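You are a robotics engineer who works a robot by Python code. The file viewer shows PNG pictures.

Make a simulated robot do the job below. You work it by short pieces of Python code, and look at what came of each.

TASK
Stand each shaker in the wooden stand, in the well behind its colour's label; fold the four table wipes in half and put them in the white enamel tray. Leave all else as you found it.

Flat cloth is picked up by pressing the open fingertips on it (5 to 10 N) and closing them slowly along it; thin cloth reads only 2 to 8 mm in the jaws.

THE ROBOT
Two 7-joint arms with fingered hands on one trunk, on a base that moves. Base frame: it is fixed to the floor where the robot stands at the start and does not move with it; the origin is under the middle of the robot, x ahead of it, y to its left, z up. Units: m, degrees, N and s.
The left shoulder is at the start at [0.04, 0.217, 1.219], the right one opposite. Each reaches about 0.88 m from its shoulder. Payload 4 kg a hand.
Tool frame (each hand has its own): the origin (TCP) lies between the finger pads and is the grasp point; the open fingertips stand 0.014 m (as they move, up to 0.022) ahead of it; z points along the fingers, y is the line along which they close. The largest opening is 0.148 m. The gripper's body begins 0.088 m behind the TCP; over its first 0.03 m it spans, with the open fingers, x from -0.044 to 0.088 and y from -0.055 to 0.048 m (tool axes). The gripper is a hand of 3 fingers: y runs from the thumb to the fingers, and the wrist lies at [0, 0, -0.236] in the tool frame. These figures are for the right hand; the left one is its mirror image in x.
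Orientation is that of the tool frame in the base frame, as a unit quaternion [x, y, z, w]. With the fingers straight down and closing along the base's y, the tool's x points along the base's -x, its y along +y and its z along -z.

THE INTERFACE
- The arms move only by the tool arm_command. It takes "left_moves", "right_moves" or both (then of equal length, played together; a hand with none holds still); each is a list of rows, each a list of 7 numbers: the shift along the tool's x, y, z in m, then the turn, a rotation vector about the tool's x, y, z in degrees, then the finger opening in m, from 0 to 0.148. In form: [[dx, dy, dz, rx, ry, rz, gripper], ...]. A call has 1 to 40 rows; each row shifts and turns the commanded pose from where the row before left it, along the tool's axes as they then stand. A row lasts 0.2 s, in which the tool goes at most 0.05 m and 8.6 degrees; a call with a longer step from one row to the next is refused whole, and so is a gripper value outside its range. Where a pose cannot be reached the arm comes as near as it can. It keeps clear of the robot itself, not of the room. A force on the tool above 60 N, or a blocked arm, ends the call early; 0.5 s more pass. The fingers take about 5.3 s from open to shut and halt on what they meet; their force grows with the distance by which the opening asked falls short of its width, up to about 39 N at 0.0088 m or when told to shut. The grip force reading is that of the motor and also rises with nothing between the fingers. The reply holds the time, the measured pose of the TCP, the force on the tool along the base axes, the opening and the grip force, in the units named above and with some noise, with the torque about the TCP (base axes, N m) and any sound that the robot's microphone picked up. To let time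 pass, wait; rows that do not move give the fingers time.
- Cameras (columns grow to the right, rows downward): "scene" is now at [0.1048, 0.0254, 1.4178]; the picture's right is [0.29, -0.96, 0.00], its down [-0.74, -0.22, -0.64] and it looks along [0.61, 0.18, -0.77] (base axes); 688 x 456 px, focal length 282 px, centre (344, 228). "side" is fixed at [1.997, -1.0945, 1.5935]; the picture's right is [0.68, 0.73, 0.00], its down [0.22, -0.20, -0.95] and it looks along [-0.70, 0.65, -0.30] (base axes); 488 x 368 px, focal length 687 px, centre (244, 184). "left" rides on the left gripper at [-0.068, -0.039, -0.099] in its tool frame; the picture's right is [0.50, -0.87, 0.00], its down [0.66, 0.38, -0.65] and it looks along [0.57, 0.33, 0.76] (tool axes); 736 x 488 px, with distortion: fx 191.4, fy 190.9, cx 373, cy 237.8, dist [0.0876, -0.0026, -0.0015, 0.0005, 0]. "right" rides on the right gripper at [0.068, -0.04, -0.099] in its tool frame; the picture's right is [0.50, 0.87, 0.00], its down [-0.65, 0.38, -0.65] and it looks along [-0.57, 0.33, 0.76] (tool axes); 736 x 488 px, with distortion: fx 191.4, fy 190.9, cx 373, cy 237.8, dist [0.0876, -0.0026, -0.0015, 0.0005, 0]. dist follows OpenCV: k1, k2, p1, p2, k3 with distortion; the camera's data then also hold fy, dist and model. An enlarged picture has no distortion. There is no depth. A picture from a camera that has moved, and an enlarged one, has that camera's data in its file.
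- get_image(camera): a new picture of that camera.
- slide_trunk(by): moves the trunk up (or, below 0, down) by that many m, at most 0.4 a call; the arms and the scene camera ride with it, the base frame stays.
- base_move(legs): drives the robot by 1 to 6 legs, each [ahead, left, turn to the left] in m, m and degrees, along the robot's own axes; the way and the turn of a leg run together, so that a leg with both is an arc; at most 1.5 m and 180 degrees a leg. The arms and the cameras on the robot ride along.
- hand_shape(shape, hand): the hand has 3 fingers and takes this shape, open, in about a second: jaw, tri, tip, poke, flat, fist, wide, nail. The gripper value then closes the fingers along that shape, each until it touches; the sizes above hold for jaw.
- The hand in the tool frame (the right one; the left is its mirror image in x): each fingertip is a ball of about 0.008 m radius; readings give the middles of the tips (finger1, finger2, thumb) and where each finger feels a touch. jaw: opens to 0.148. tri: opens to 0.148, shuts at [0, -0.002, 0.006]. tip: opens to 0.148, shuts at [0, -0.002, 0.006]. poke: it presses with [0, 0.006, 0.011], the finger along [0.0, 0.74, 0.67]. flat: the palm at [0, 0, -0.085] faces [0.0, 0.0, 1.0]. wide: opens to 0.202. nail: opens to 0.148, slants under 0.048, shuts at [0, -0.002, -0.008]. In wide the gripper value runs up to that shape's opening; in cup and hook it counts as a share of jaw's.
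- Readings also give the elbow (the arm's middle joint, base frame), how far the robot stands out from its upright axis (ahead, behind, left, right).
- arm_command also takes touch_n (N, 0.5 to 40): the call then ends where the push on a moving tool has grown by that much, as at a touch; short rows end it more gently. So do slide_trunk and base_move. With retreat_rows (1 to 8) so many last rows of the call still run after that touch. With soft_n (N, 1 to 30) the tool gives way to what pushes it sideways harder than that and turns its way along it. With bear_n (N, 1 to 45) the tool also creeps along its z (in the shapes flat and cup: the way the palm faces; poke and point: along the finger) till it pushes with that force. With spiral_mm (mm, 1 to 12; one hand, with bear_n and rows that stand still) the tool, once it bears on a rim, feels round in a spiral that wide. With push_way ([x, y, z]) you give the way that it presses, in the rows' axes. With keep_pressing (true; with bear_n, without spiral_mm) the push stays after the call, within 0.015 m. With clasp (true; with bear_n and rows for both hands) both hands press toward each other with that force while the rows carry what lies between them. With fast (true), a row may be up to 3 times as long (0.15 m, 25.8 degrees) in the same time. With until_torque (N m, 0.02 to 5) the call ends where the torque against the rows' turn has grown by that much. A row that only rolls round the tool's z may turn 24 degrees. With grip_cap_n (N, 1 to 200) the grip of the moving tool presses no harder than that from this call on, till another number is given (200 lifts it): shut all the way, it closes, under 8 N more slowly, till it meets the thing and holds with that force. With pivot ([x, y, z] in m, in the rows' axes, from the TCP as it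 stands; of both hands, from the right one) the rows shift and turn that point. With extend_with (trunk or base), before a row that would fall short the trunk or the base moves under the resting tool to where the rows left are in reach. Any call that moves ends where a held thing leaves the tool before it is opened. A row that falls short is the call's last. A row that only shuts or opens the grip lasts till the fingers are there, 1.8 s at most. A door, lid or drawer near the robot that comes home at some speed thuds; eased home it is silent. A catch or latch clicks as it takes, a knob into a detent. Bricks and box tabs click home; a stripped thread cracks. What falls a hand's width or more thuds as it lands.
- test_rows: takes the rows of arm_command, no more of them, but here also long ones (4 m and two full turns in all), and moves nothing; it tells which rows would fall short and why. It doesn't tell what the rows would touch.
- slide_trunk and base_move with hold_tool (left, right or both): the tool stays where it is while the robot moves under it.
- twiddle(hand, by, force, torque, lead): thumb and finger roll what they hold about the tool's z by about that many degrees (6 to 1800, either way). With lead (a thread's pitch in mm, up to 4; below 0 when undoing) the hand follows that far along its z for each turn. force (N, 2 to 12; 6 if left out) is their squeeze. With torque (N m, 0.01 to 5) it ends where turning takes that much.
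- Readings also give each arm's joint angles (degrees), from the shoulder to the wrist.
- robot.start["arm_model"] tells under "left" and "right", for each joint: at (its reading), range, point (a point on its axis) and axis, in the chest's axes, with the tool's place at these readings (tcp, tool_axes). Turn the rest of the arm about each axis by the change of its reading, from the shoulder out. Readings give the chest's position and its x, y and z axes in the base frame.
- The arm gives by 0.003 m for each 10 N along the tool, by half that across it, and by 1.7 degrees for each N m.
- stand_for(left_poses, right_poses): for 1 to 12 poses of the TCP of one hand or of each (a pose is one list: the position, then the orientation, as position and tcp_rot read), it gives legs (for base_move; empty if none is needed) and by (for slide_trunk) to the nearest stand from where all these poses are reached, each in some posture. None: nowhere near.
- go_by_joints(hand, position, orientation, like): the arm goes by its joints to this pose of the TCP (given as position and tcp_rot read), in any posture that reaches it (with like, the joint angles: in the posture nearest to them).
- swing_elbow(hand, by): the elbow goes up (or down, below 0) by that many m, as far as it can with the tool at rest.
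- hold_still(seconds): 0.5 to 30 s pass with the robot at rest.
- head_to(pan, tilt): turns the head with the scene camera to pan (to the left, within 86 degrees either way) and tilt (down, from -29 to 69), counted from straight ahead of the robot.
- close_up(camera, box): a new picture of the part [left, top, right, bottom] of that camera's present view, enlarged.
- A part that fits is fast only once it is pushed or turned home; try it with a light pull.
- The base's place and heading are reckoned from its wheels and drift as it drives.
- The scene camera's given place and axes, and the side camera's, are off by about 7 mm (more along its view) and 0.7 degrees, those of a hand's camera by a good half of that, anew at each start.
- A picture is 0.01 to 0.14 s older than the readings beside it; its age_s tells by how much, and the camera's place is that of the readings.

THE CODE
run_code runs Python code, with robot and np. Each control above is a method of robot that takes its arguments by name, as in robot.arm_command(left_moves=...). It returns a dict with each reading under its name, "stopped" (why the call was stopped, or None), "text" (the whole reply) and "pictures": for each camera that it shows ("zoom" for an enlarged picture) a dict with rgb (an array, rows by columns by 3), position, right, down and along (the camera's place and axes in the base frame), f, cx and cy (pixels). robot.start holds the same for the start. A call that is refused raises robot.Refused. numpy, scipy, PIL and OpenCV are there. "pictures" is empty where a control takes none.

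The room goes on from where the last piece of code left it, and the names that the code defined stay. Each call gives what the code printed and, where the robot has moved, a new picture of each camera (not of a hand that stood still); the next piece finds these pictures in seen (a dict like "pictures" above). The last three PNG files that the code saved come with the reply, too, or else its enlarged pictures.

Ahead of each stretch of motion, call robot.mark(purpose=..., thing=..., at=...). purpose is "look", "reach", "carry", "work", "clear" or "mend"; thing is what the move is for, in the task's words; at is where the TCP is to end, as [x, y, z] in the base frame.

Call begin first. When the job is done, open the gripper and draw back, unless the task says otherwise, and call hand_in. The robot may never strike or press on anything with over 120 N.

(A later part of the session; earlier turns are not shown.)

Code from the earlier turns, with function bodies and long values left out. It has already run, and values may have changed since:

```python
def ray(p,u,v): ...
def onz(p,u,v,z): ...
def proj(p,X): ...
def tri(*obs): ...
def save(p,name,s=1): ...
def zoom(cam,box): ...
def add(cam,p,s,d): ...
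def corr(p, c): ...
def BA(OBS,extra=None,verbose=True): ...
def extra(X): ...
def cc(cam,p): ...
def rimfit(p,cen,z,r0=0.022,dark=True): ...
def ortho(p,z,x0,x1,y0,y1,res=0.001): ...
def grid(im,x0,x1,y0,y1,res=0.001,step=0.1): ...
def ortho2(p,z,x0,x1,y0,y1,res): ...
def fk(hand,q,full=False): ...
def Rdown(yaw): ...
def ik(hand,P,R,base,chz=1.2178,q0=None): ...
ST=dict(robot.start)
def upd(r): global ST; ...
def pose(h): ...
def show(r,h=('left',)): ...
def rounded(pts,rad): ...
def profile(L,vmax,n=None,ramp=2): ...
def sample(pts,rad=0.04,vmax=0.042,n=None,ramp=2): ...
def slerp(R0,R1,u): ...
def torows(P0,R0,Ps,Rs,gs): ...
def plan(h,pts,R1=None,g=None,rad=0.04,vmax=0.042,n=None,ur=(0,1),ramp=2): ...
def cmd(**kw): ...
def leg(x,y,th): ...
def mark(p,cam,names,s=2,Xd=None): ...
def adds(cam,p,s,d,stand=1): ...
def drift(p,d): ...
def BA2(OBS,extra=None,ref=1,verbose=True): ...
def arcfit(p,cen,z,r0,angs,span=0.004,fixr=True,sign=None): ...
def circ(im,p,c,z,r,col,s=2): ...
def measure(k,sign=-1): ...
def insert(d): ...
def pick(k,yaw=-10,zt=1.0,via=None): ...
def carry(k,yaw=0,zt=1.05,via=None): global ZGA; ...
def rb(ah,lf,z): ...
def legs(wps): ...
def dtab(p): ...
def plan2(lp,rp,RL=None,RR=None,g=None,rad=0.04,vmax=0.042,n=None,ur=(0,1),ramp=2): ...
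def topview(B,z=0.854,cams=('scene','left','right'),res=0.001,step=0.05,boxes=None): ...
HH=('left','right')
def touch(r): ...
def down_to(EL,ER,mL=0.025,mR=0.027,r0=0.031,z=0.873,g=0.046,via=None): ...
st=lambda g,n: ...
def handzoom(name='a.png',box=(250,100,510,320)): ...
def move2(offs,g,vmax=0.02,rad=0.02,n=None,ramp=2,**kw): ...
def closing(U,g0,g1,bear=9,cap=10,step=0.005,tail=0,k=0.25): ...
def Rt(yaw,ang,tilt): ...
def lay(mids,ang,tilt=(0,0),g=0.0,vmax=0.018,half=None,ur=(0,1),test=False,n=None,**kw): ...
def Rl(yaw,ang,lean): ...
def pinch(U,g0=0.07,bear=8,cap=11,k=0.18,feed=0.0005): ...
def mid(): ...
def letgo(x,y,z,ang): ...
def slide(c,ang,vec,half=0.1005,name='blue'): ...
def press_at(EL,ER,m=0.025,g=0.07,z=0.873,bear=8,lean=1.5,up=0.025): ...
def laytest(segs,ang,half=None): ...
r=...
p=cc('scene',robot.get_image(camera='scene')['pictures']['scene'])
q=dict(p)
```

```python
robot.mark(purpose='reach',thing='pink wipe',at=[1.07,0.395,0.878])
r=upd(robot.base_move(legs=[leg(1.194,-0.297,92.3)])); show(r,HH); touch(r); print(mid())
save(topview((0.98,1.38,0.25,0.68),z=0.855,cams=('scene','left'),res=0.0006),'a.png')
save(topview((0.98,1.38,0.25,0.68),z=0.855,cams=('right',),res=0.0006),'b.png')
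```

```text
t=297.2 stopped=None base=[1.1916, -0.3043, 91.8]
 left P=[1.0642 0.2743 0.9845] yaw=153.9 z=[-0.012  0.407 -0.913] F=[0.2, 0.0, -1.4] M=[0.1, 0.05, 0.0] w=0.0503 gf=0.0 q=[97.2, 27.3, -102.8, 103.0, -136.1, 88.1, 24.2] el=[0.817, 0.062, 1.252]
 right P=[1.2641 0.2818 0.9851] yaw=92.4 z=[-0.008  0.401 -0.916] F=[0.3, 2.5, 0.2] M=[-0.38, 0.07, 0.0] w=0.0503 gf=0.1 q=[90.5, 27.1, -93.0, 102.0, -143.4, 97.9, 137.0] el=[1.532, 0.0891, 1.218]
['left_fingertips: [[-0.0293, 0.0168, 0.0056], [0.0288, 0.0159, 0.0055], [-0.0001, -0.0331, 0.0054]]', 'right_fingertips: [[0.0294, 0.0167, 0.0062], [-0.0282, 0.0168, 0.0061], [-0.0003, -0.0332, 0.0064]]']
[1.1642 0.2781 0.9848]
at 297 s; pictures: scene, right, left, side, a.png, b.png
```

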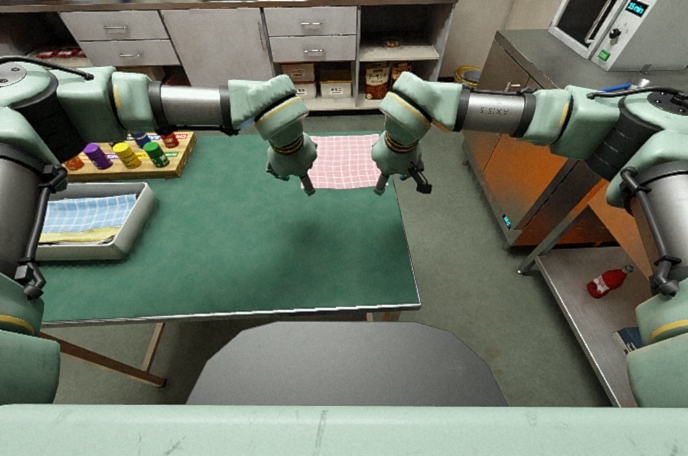

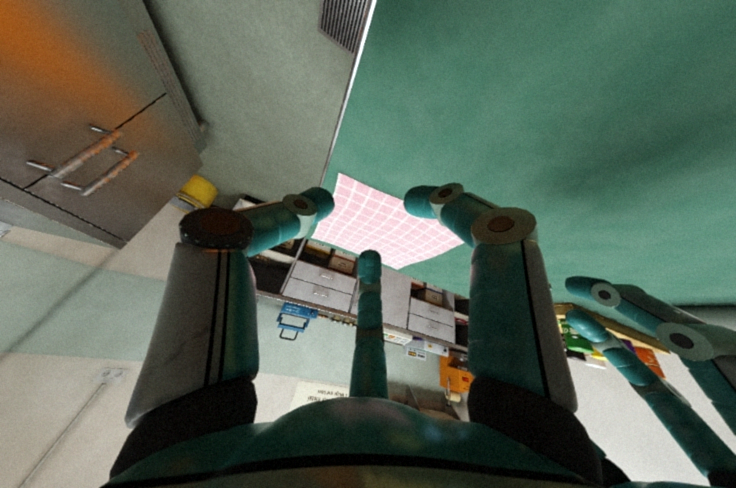

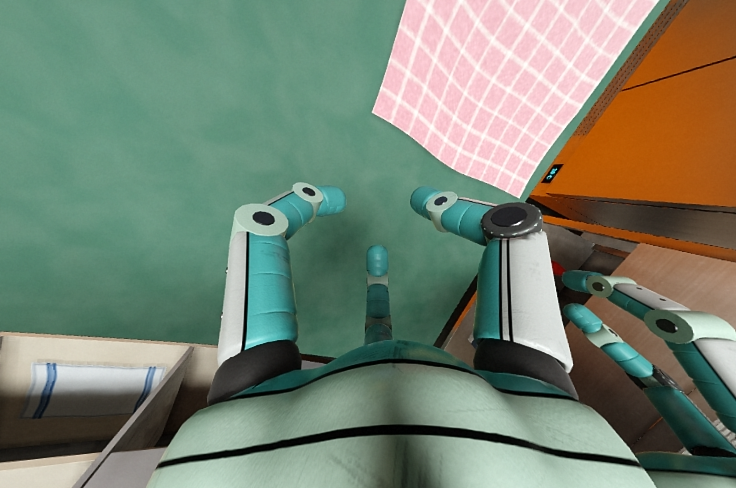

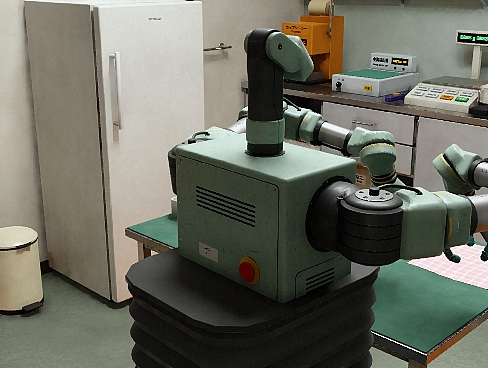

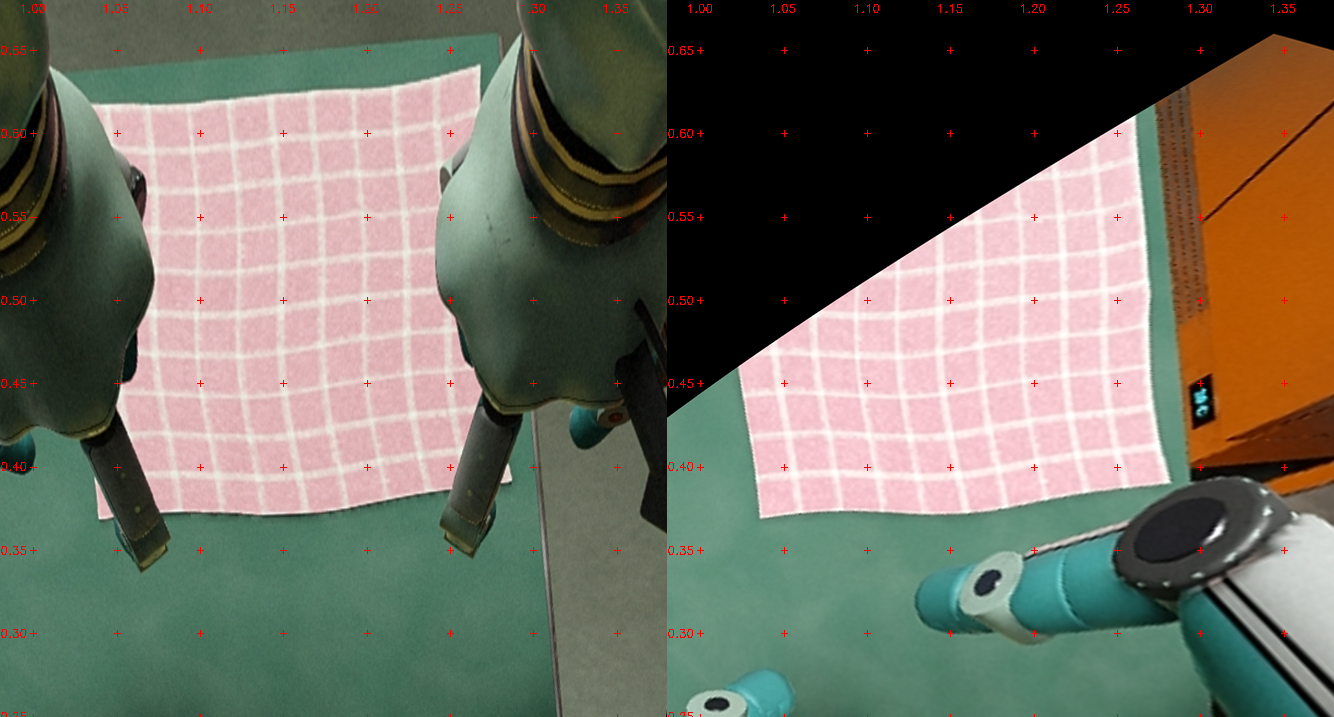

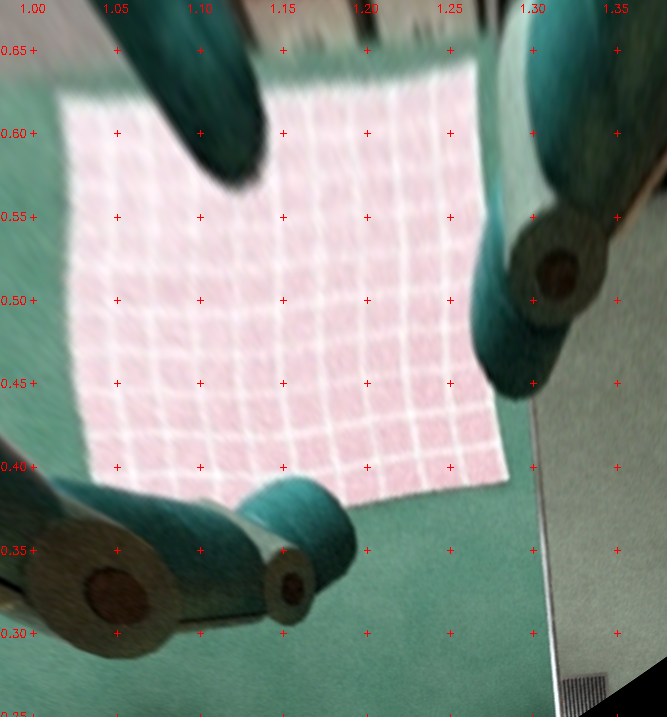

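```python
for t in (24,28):
    print(t,laytest([((1.158,0.415,0.925),(t,t)),((1.158,0.425,0.877),(t,t)),((1.123,0.215,0.877),(t,t))],4.5,half=0.1005))
```

```text
24 every row is in reach
left fingertips at the last pose, as now bent (base frame): [[0.99, 0.207, 0.871], [1.043, 0.185, 0.86], [1.038, 0.237, 0.883]]
right fingertips at the last pose, as now bent (base frame): [[1.209, 0.198, 0.86], [1.206, 0.251, 0.883], [1.257, 0.228, 0.871]]
28 every row is in reach
left fingertips at the last pose, as now bent (base frame): [[0.99, 0.207, 0.872], [1.043, 0.186, 0.858], [1.038, 0.236, 0.885]]
right fingertips at the last pose, as now bent (base frame): [[1.209, 0.199, 0.858], [1.206, 0.25, 0.885], [1.257, 0.228, 0.872]]
at 297 s; pictures: scene, side
```

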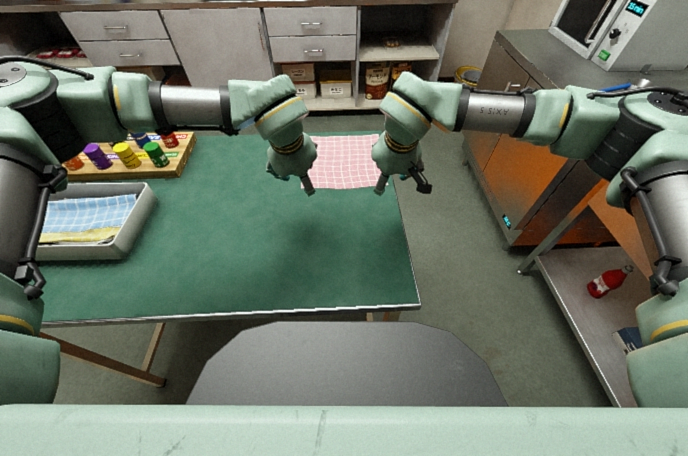

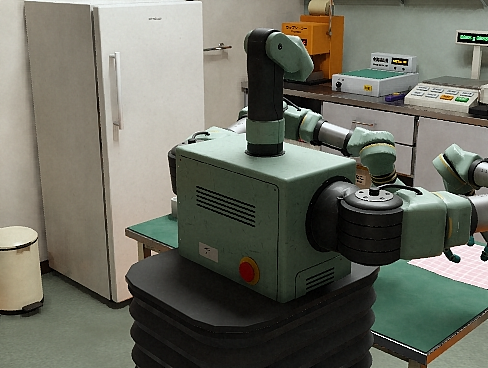

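```python
r=lay([(1.158,0.415,0.93),(1.158,0.425,0.887)],4.5,tilt=(24,24),g=0.05,vmax=0.04,half=0.1005,ur=(0,0.7))
if r is not None and not r['stopped']:
    r=move2([[0,0,-0.0095]],0.05,vmax=0.002,ramp=1,touch_n=4)
save(zoom('scene',[280,120,420,215]),'a.png')
handzoom('b.png')
```

```text
t=299.8 stopped=None base=[1.1918, -0.3043, 91.8]
 left P=[1.0595 0.4171 0.8873] yaw=156.3 z=[-0.033  0.407 -0.913] F=[-1.0, -0.1, -1.0] M=[0.08, -0.13, -0.07] w=0.0503 gf=0.0 q=[83.3, 11.6, -100.2, 53.8, -128.1, 71.4, 2.4] el=[0.914, 0.09, 1.169]
 right P=[1.2592 0.4328 0.8871] yaw=94.4 z=[-0.037  0.407 -0.913] F=[0.1, 0.7, 1.1] M=[-0.18, 0.05, 0.02] w=0.0503 gf=0.1 q=[78.7, 10.4, -88.0, 49.5, -135.3, 74.8, 110.7] el=[1.428, 0.104, 1.146]
['left_fingertips: [[-0.0293, 0.0168, 0.0056], [0.0288, 0.0159, 0.0055], [-0.0001, -0.0331, 0.0054]]', 'right_fingertips: [[0.0294, 0.0167, 0.0062], [-0.0282, 0.0168, 0.0061], [-0.0003, -0.0332, 0.0064]]']
t=302.0 stopped=None base=[1.1918, -0.3043, 91.8]
 left P=[1.0594 0.4165 0.8786] yaw=156.5 z=[-0.033  0.407 -0.913] F=[-0.3, 0.1, 0.1] M=[0.04, -0.15, -0.05] w=0.0507 gf=0.0 q=[82.3, 11.1, -100.1, 52.6, -128.0, 70.5, 2.2] el=[0.917, 0.089, 1.163]
 right P=[1.2593 0.4327 0.8785] yaw=94.3 z=[-0.038  0.405 -0.913] F=[-1.3, 0.2, 3.8] M=[-0.42, 0.03, -0.02] w=0.0503 gf=0.1 q=[77.8, 9.8, -87.7, 47.9, -135.1, 73.8, 110.2] el=[1.424, 0.103, 1.141]
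['left_fingertips: [[-0.0293, 0.0168, 0.0056], [0.0277, 0.0164, 0.0056], [-0.0001, -0.0331, 0.0054]]', 'right_fingertips: [[0.0275, 0.0166, 0.0058], [-0.0282, 0.0168, 0.0061], [-0.0003, -0.0332, 0.0064]]', 'right_touch: [[0.0302, 0.0125, 0.0151], -, -]']
at 302 s; pictures: scene, right, left, side, a.png, b.png
```

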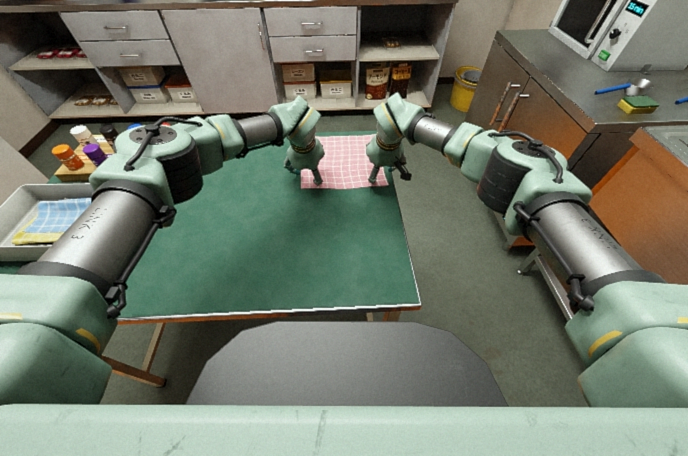

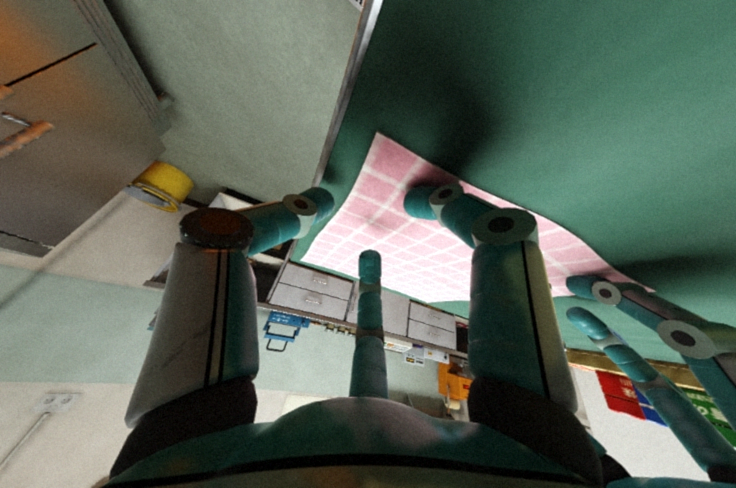

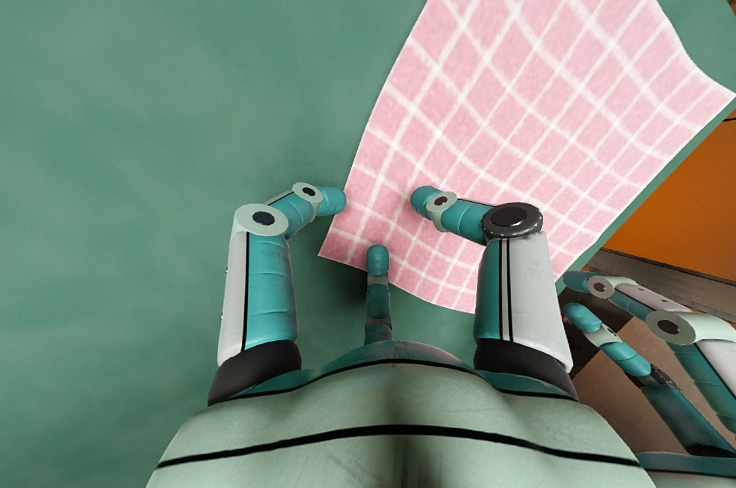

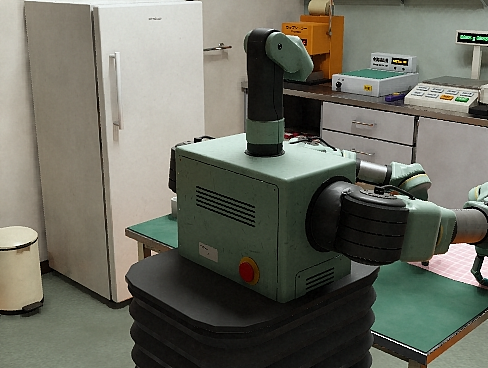

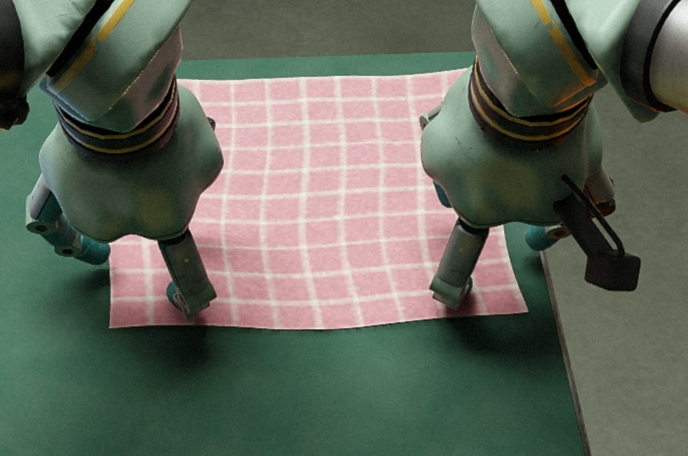

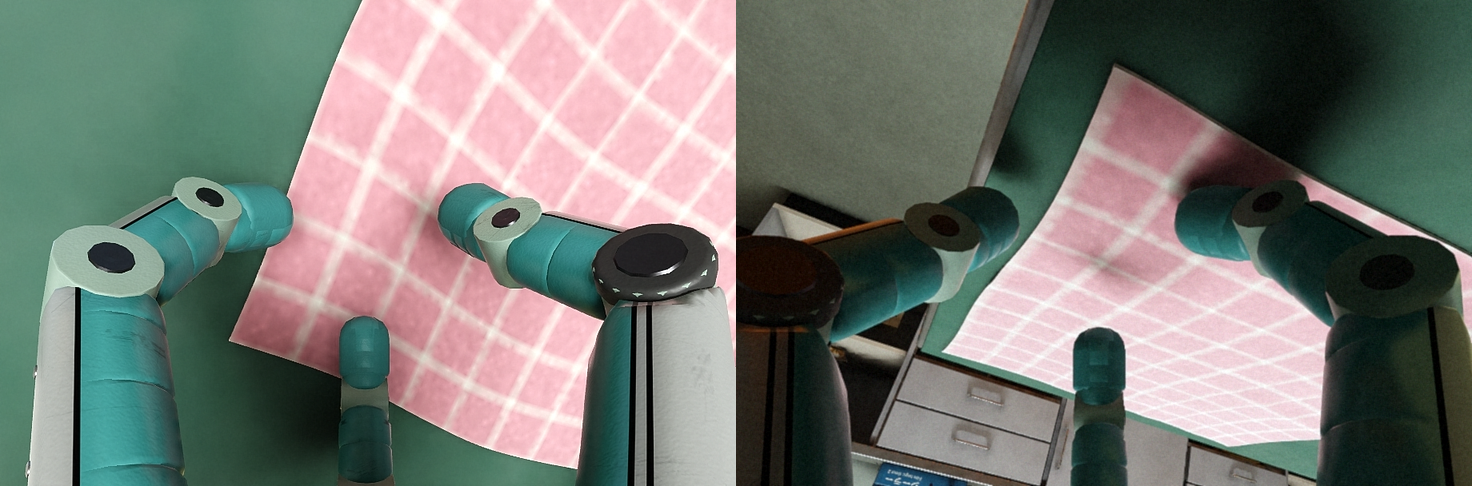

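```python
robot.mark(purpose='work',thing='pink wipe',at=[1.025,0.215,0.877])
def drag(vec,dz=(0,0),vmax=0.018,g=0.05,ramp=2):
    out={}; u=profile(np.linalg.norm(vec),vmax,None,ramp); du=np.diff(np.r_[0,u])
    for h,z in zip(HH,dz):
        P0,R0=pose(h); d=R0.T@np.r_[vec,0]; dn=R0.T@np.r_[0,0,z]
        out[h+'_moves']=[[*map(float,d*t+(dn if i==0 else 0)),0,0,0,g] for i,t in enumerate(du)]
    r=cmd(**out); show(r,HH); touch(r); return r
r=drag([-0.012,-0.06],dz=(-0.0016,-0.0006))
save(zoom('scene',[270,120,420,225]),'a.png')
```

```text
t=303.8 stopped=None base=[1.1918, -0.3043, 91.8]
 left P=[1.0476 0.357  0.8783] yaw=157.0 z=[-0.034  0.41  -0.911] F=[-0.3, 3.0, 3.0] M=[0.02, -0.16, -0.01] w=0.0503 gf=0.0 q=[84.1, 21.0, -103.0, 76.7, -136.4, 74.4, 17.5] el=[0.855, 0.076, 1.174]
 right P=[1.2482 0.3729 0.8773] yaw=94.3 z=[-0.036  0.41  -0.911] F=[0.5, 4.1, 6.1] M=[-0.38, 0.1, 0.0] w=0.0499 gf=0.0 q=[77.7, 17.3, -91.0, 71.8, -143.3, 80.0, 125.7] el=[1.472, 0.097, 1.14]
['left_fingertips: [[-0.0293, 0.0168, 0.0056], [0.0278, 0.0155, 0.0059], [-0.0001, -0.0331, 0.0054]]', 'left_touch: [-, [0.025, 0.019, 0.015], -]', 'right_fingertips: [[0.0263, 0.0149, 0.0052], [-0.0282, 0.0168, 0.0061], [-0.0003, -0.0332, 0.0064]]', 'right_touch: [[0.0281, 0.0112, 0.0152], -, -]']
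at 304 s; pictures: scene, right, left, side, a.png
```

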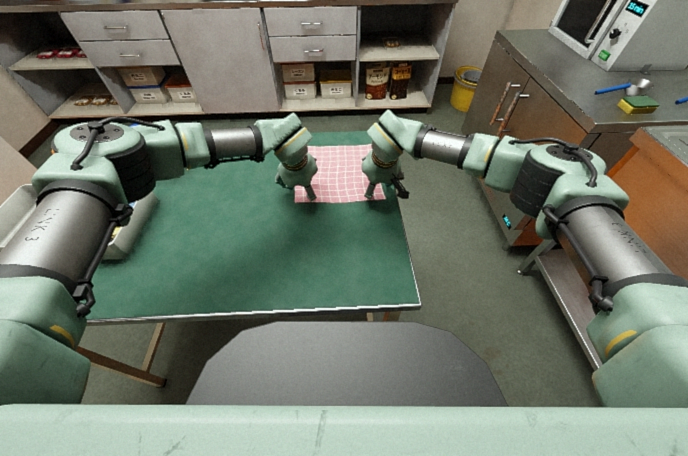

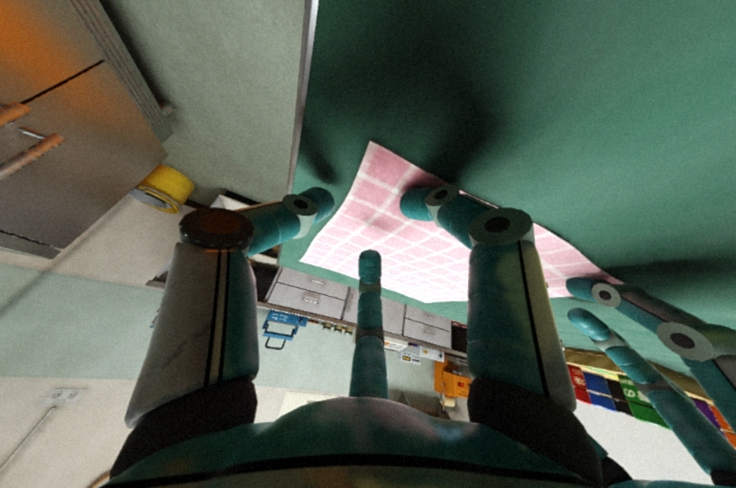

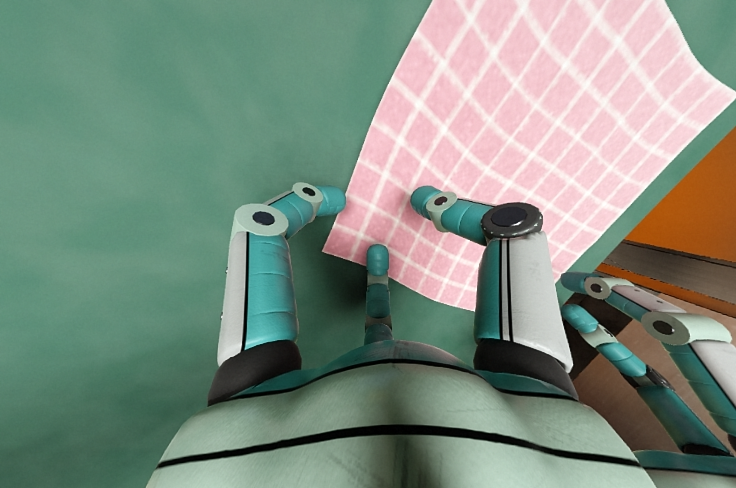

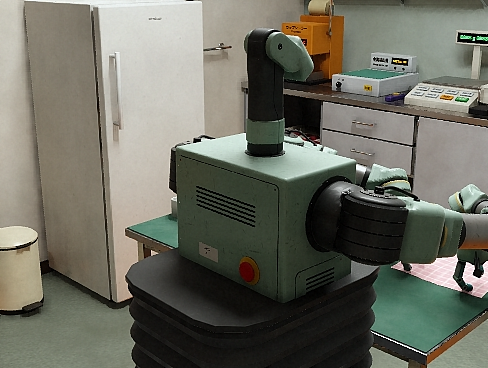

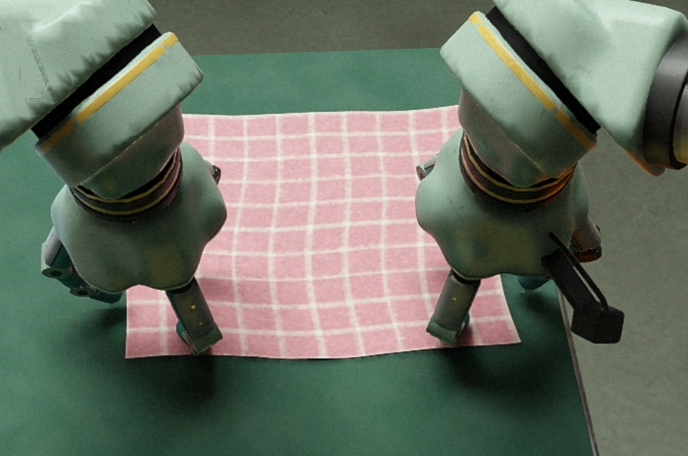

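```python
r=drag([-0.02,-0.145],dz=(-0.0003,0.0003),vmax=0.02)
save(topview((0.94,1.34,0.12,0.48),z=0.855,cams=('left','right'),res=0.0006),'a.png')
save(zoom('scene',[260,140,420,262]),'b.png')
```

```text
t=306.3 stopped=None base=[1.1918, -0.3043, 91.8]
 left P=[1.0273 0.2121 0.8793] yaw=157.1 z=[-0.033  0.41  -0.911] F=[-0.4, 3.4, 3.4] M=[0.02, -0.16, -0.01] w=0.0507 gf=0.0 q=[85.7, 34.1, -108.1, 115.0, -153.3, 86.7, 38.5] el=[0.779, 0.042, 1.184]
 right P=[1.2282 0.228  0.8786] yaw=94.1 z=[-0.039  0.41  -0.911] F=[0.3, 5.8, 6.9] M=[-0.52, 0.07, -0.03] w=0.0503 gf=0.0 q=[78.3, 23.5, -97.6, 108.0, -157.7, 95.4, 149.2] el=[1.51, 0.088, 1.143]
['left_fingertips: [[-0.0293, 0.0168, 0.0056], [0.0291, 0.0171, 0.0059], [-0.0001, -0.0331, 0.0054]]', 'left_touch: [-, [0.0252, 0.021, 0.0151], -]', 'right_fingertips: [[0.0284, 0.017, 0.0057], [-0.0282, 0.0168, 0.0061], [-0.0003, -0.0332, 0.0064]]', 'right_touch: [[0.03, 0.0121, 0.0141], -, -]']
at 306 s; pictures: scene, right, left, side, a.png, b.png
```

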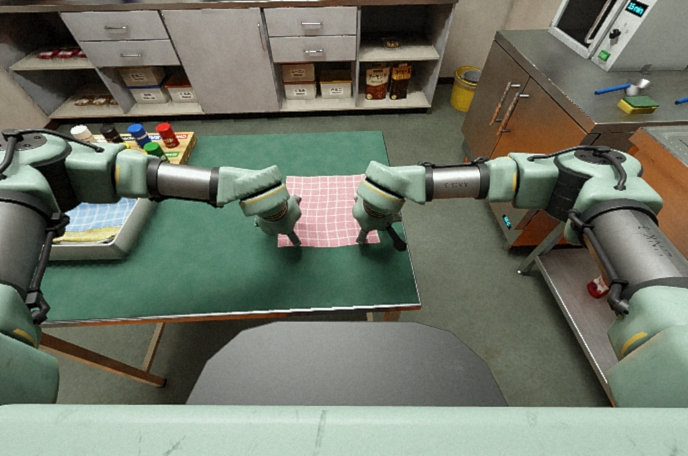

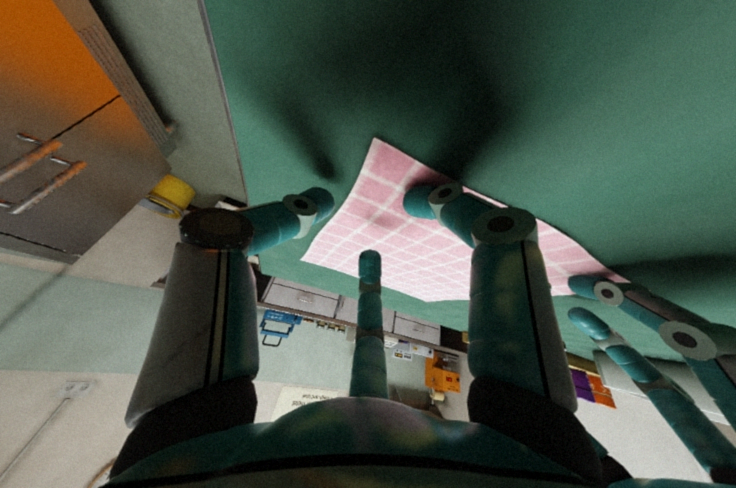

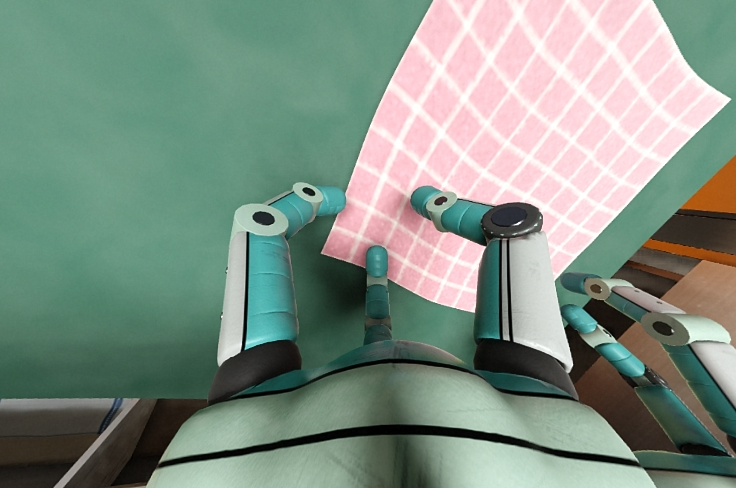

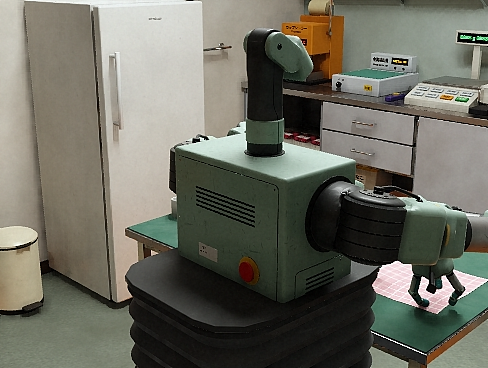

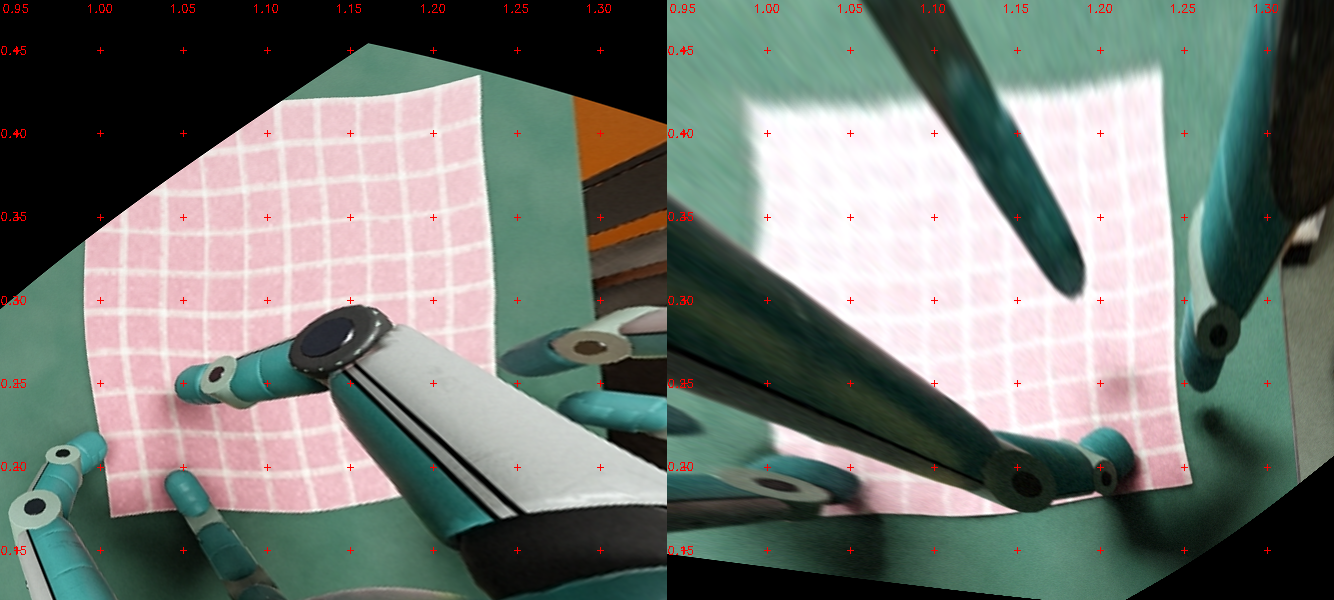

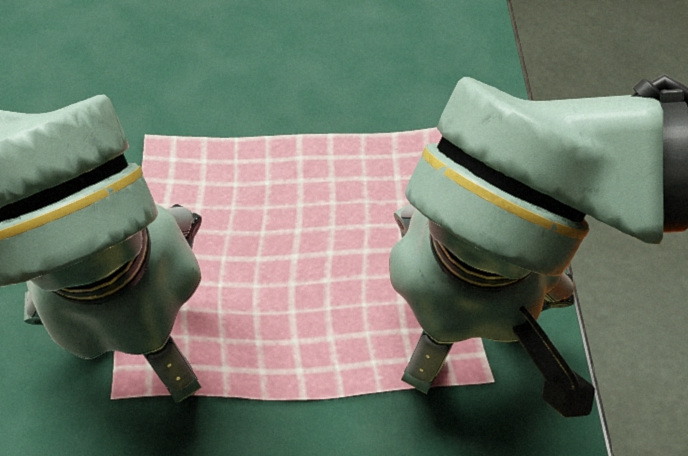

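```python
EL=np.array([0.9915,0.2865]); ER=np.array([1.2435,0.3065]); g=0.09; m=0.031
r0=g/2+0.008; u=(ER-EL)/np.linalg.norm(ER-EL); ang=np.degrees(np.arctan2(u[1],u[0])); PL=EL+u*(m-r0/2); PR=ER-u*(m-r0/2); print(PL,PR,ang)
robot.mark(purpose='reach',thing='pink wipe',at=[float(PL[0]),float(PL[1]),0.868])
a,b=plan2([pose('left')[0]+[0,0,0.03],[*PL,0.905],[*PL,0.89]],[pose('right')[0]+[0,0,0.03],[*PR,0.905],[*PR,0.89]],Rl(150,ang,1.5),Rl(90,ang,-1.5),g=lambda t:0.05 if t<0.05 else g,rad=0.02,vmax=0.018,ur=(0.15,0.9))
t=robot.test_rows(left_moves=a,right_moves=b)['text']; print(len(a),t)
if t.startswith('every'):
    r=cmd(left_moves=a,right_moves=b); show(r,HH); touch(r)
    save(topview((0.94,1.34,0.13,0.48),z=0.855,cams=('left','right'),res=0.0006),'a.png')
```

```text
[0.996  0.2869] [1.239  0.3061] 4.537772507906656
9 every row is in reach
left fingertips at the last pose, as now bent (base frame): [[0.962, 0.284, 0.882], [1.014, 0.259, 0.881], [1.01, 0.316, 0.881]]
right fingertips at the last pose, as now bent (base frame): [[1.225, 0.277, 0.882], [1.22, 0.334, 0.882], [1.271, 0.309, 0.883]]
t=308.6 stopped=None base=[1.1918, -0.3043, 91.8]
 left P=[0.9953 0.286  0.8877] yaw=154.1 z=[-0.024 -0.007 -1.   ] F=[-0.4, -0.1, -1.1] M=[0.03, -0.04, 0.01] w=0.094 gf=0.0 q=[88.4, 24.5, -105.0, 71.7, -114.1, 90.3, -7.4] el=[0.834, 0.07, 1.199]
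 right P=[1.238  0.3058 0.888 ] yaw=94.7 z=[ 0.034 -0.004 -0.999] F=[0.3, 0.4, 0.9] M=[-0.07, 0.05, 0.0] w=0.092 gf=0.1 q=[83.0, 10.6, -94.6, 60.2, -125.0, 99.8, 106.7] el=[1.429, 0.108, 1.17]
['left_fingertips: [[-0.0461, 0.0258, 0.0066], [0.0464, 0.0272, 0.0061], [0.0002, -0.0534, 0.0061]]', 'right_fingertips: [[0.0473, 0.0272, 0.0061], [-0.0459, 0.0263, 0.0063], [-0.0005, -0.0527, 0.0055]]']
at 309 s; pictures: scene, right, left, side, a.png
```

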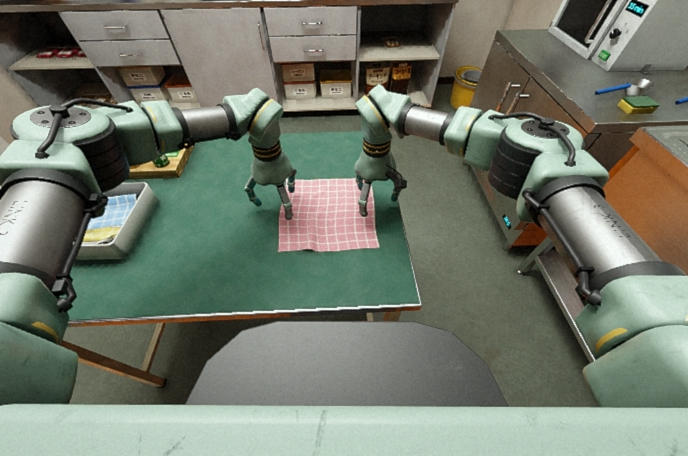

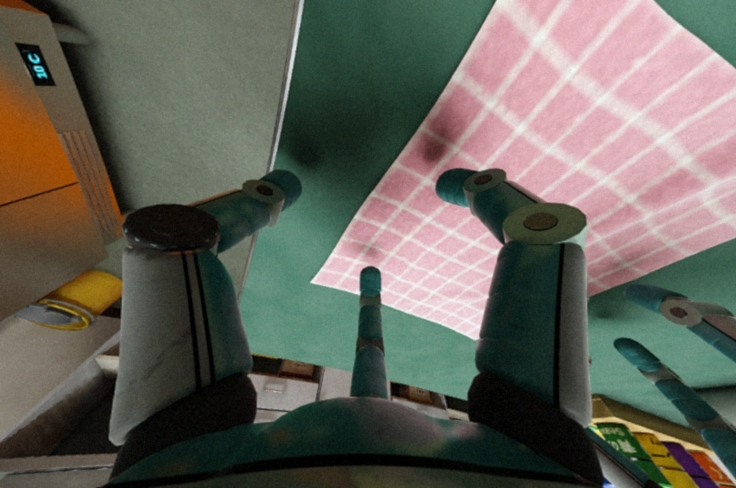

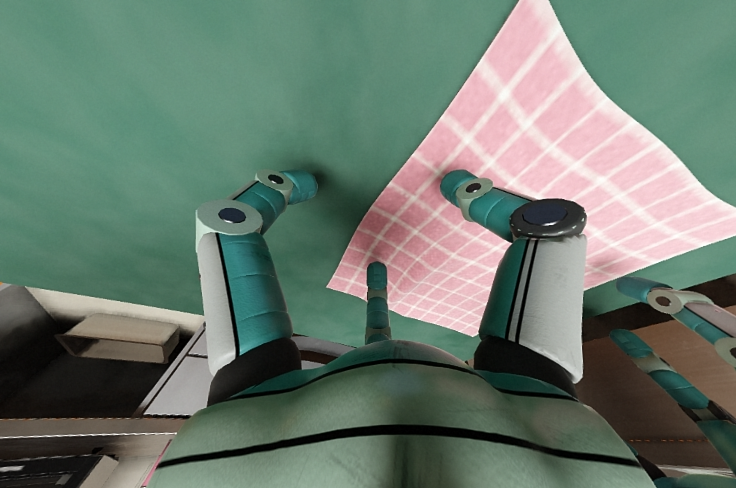

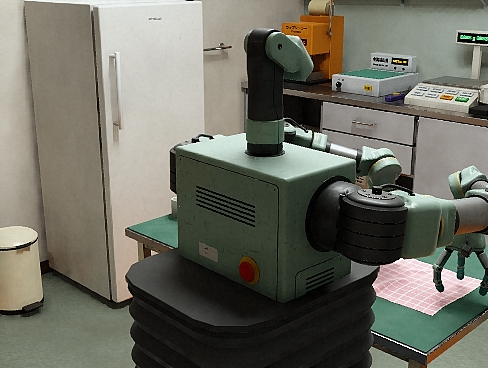

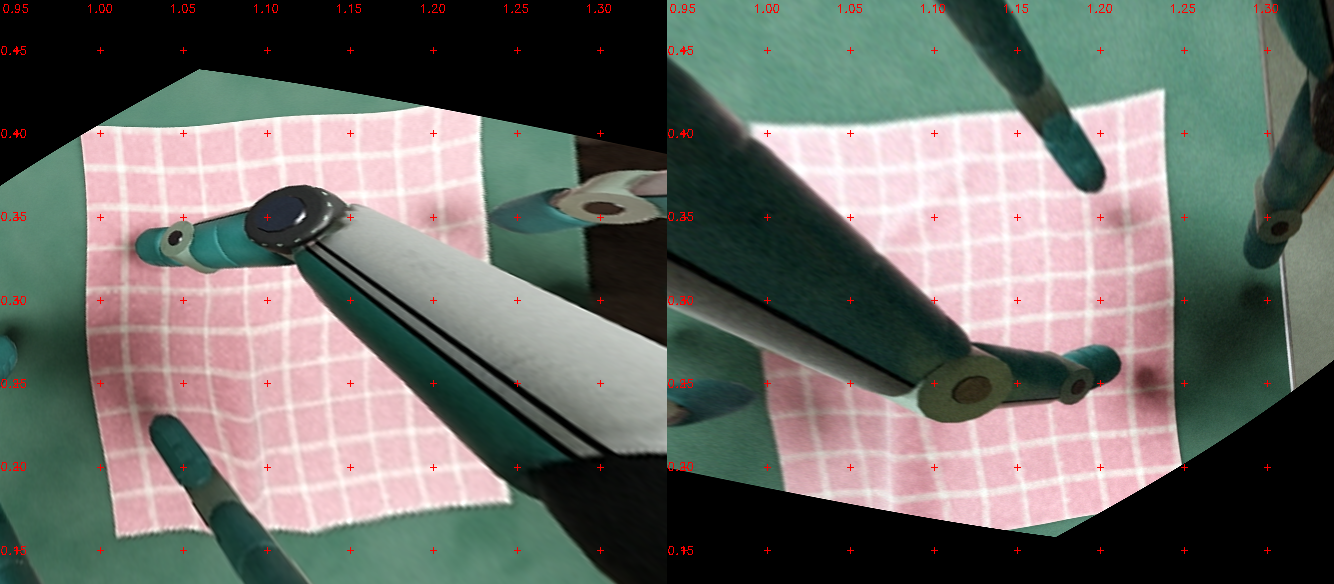

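```python
U=press_at((0.9935,0.2745),(1.2435,0.2955),m=0.031,g=0.09,z=0.873,bear=8,lean=1.5,up=0.009)
print(U)
if U is not None:
    robot.mark(purpose='work',thing='pink wipe',at=[1.012,0.276,0.866])
    r=pinch(U,g0=0.09,bear=8,cap=11)
    save(zoom('scene',[260,160,400,262]),'a.png')
    save(np.hstack([zoom('left',[290,140,480,310])['rgb'],zoom('right',[290,140,480,310])['rgb']]),'c.png')
```

```text
t=309.9 stopped=None base=[1.1918, -0.3043, 91.8]
 left P=[0.9991 0.2753 0.873 ] yaw=155.1 z=[-0.033 -0.001 -0.999] F=[0.3, 0.3, -0.5] M=[-0.05, 0.07, 0.02] w=0.094 gf=0.1 q=[87.0, 25.2, -105.3, 74.9, -116.0, 88.8, -2.6] el=[0.83, 0.068, 1.191]
 right P=[1.239  0.2955 0.8728] yaw=94.7 z=[ 0.024  0.002 -1.   ] F=[0.7, 0.3, 0.2] M=[-0.04, 0.12, -0.01] w=0.092 gf=0.0 q=[81.3, 12.3, -94.3, 64.2, -126.2, 98.0, 110.1] el=[1.44, 0.106, 1.16]
t=311.3 stopped=None base=[1.1918, -0.3043, 91.8]
 left P=[1.0017 0.2767 0.8674] yaw=155.0 z=[-0.026  0.002 -1.   ] F=[2.1, 0.7, 6.2] M=[0.24, -0.2, -0.02] w=0.0702 gf=4.6 q=[86.1, 24.6, -105.0, 73.4, -115.7, 88.0, -3.3] el=[0.833, 0.069, 1.186]
 right P=[1.2387 0.2954 0.8681] yaw=94.7 z=[ 0.015  0.002 -1.   ] F=[0.3, 0.0, 9.8] M=[-0.14, 0.38, 0.0] w=0.0897 gf=0.1 q=[80.6, 12.1, -94.0, 63.2, -126.0, 97.2, 109.7] el=[1.4391, 0.105, 1.155]
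['left_fingertips: [[-0.03, 0.0167, 0.0042], [0.0322, 0.0196, 0.0041], [0.0003, -0.0454, 0.0047]]', 'right_fingertips: [[0.0469, 0.0271, 0.0053], [-0.0444, 0.0258, 0.006], [-0.0005, -0.0527, 0.0055]]']
[0.9965 0.0837]
t=313.5 stopped=stopped in row 8 (left hand): the held thing left the tool; the commanded pose is now the measured one base=[1.1917, -0.3044, 91.9]
 left P=[1.0063 0.2791 0.8677] yaw=154.9 z=[-0.024  0.013 -1.   ] F=[-1.3, -1.2, 5.5] M=[0.06, -0.06, -0.01] w=0.048 gf=0.1 q=[86.2, 24.2, -104.8, 73.9, -116.2, 87.7, -2.3] el=[0.835, 0.07, 1.186]
 right P=[1.2322 0.2956 0.868 ] yaw=94.8 z=[ 0.014  0.001 -1.   ] F=[0.6, 0.7, 0.5] M=[-0.09, 0.09, 0.0] w=0.0515 gf=9.9 q=[80.6, 11.4, -93.9, 62.8, -125.9, 97.3, 109.8] el=[1.434, 0.105, 1.155]
['left_fingertips: [[-0.0279, 0.0162, 0.0055], [0.0252, 0.0145, 0.0048], [-0.0003, -0.0306, 0.0062]]', 'right_fingertips: [[0.031, 0.0175, 0.0042], [-0.0299, 0.0164, 0.0039], [0.0, -0.0252, 0.0038]]']
at 314 s; pictures: scene, right, left, side, a.png, c.png
```

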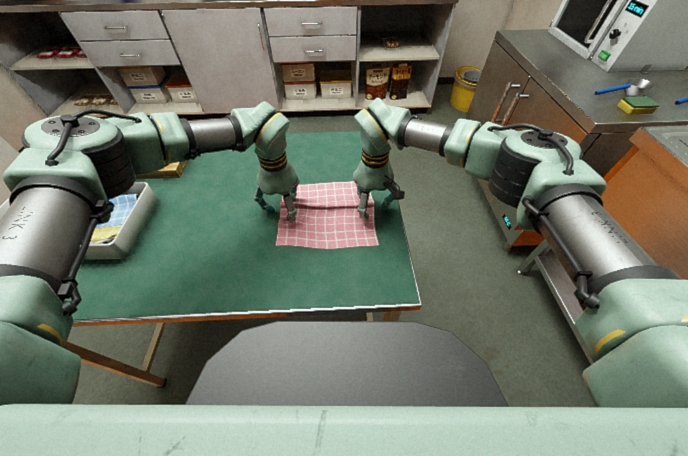

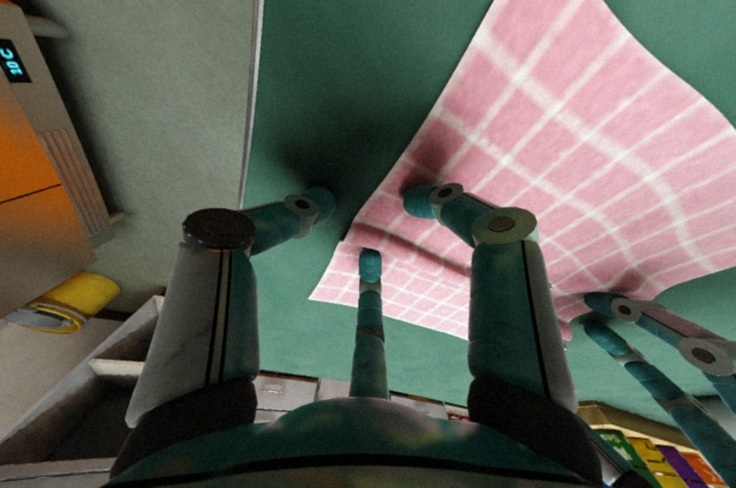

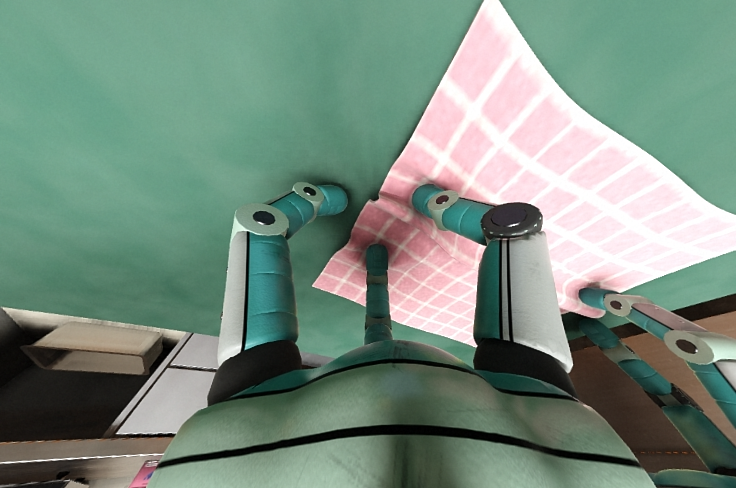

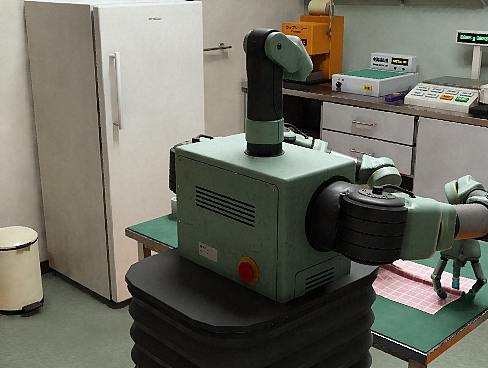

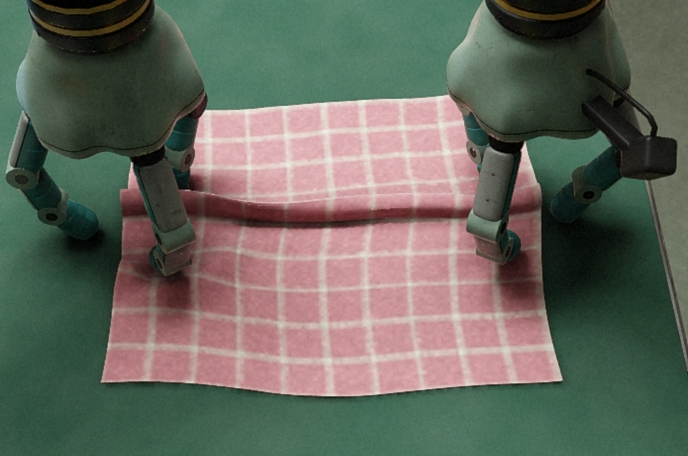

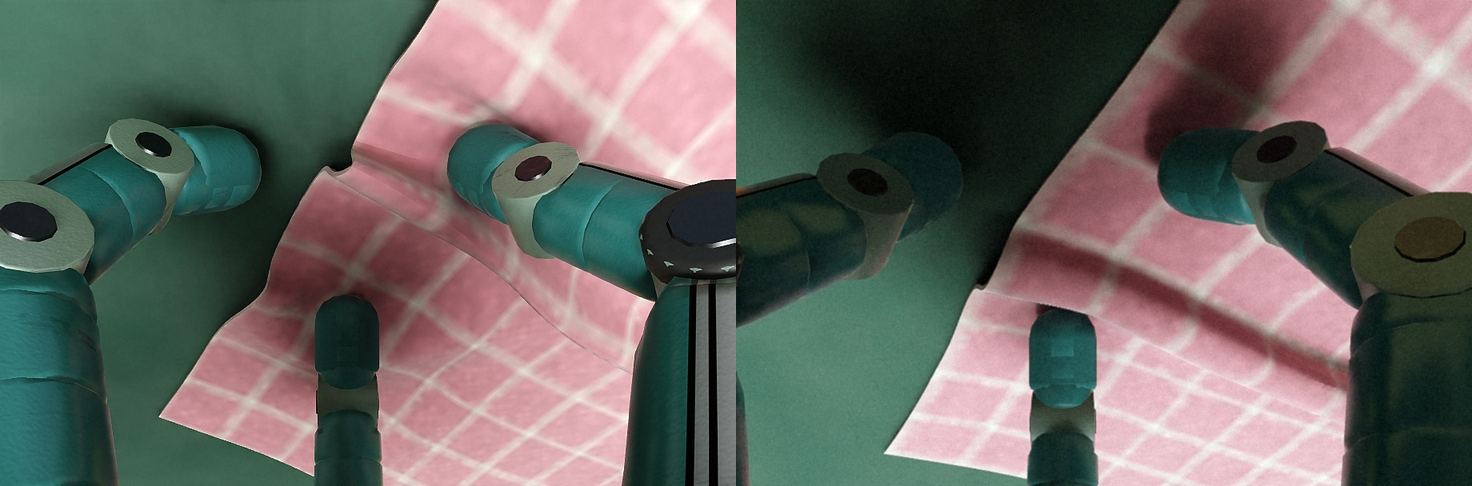

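```python
save(topview((0.94,1.32,0.14,0.44),z=0.855,cams=('left','right'),res=0.00055),'a.png')
save(topview((0.94,1.32,0.14,0.44),z=0.855,cams=('scene',),res=0.00055),'b.png')
for h in HH:
    P,R=pose(h); print(h,[np.round(P+R@np.array(t),4) for t in ST[h+'_fingertips']])
```

```text
left [array([0.974 , 0.2763, 0.8629]), array([1.0229, 0.2554, 0.8622]), array([1.0188, 0.307 , 0.8616])]
right [array([1.2174, 0.2633, 0.8636]), array([1.2134, 0.324 , 0.8639]), array([1.2574, 0.2977, 0.8646])]
at 314 s; pictures: a.png, b.png
```

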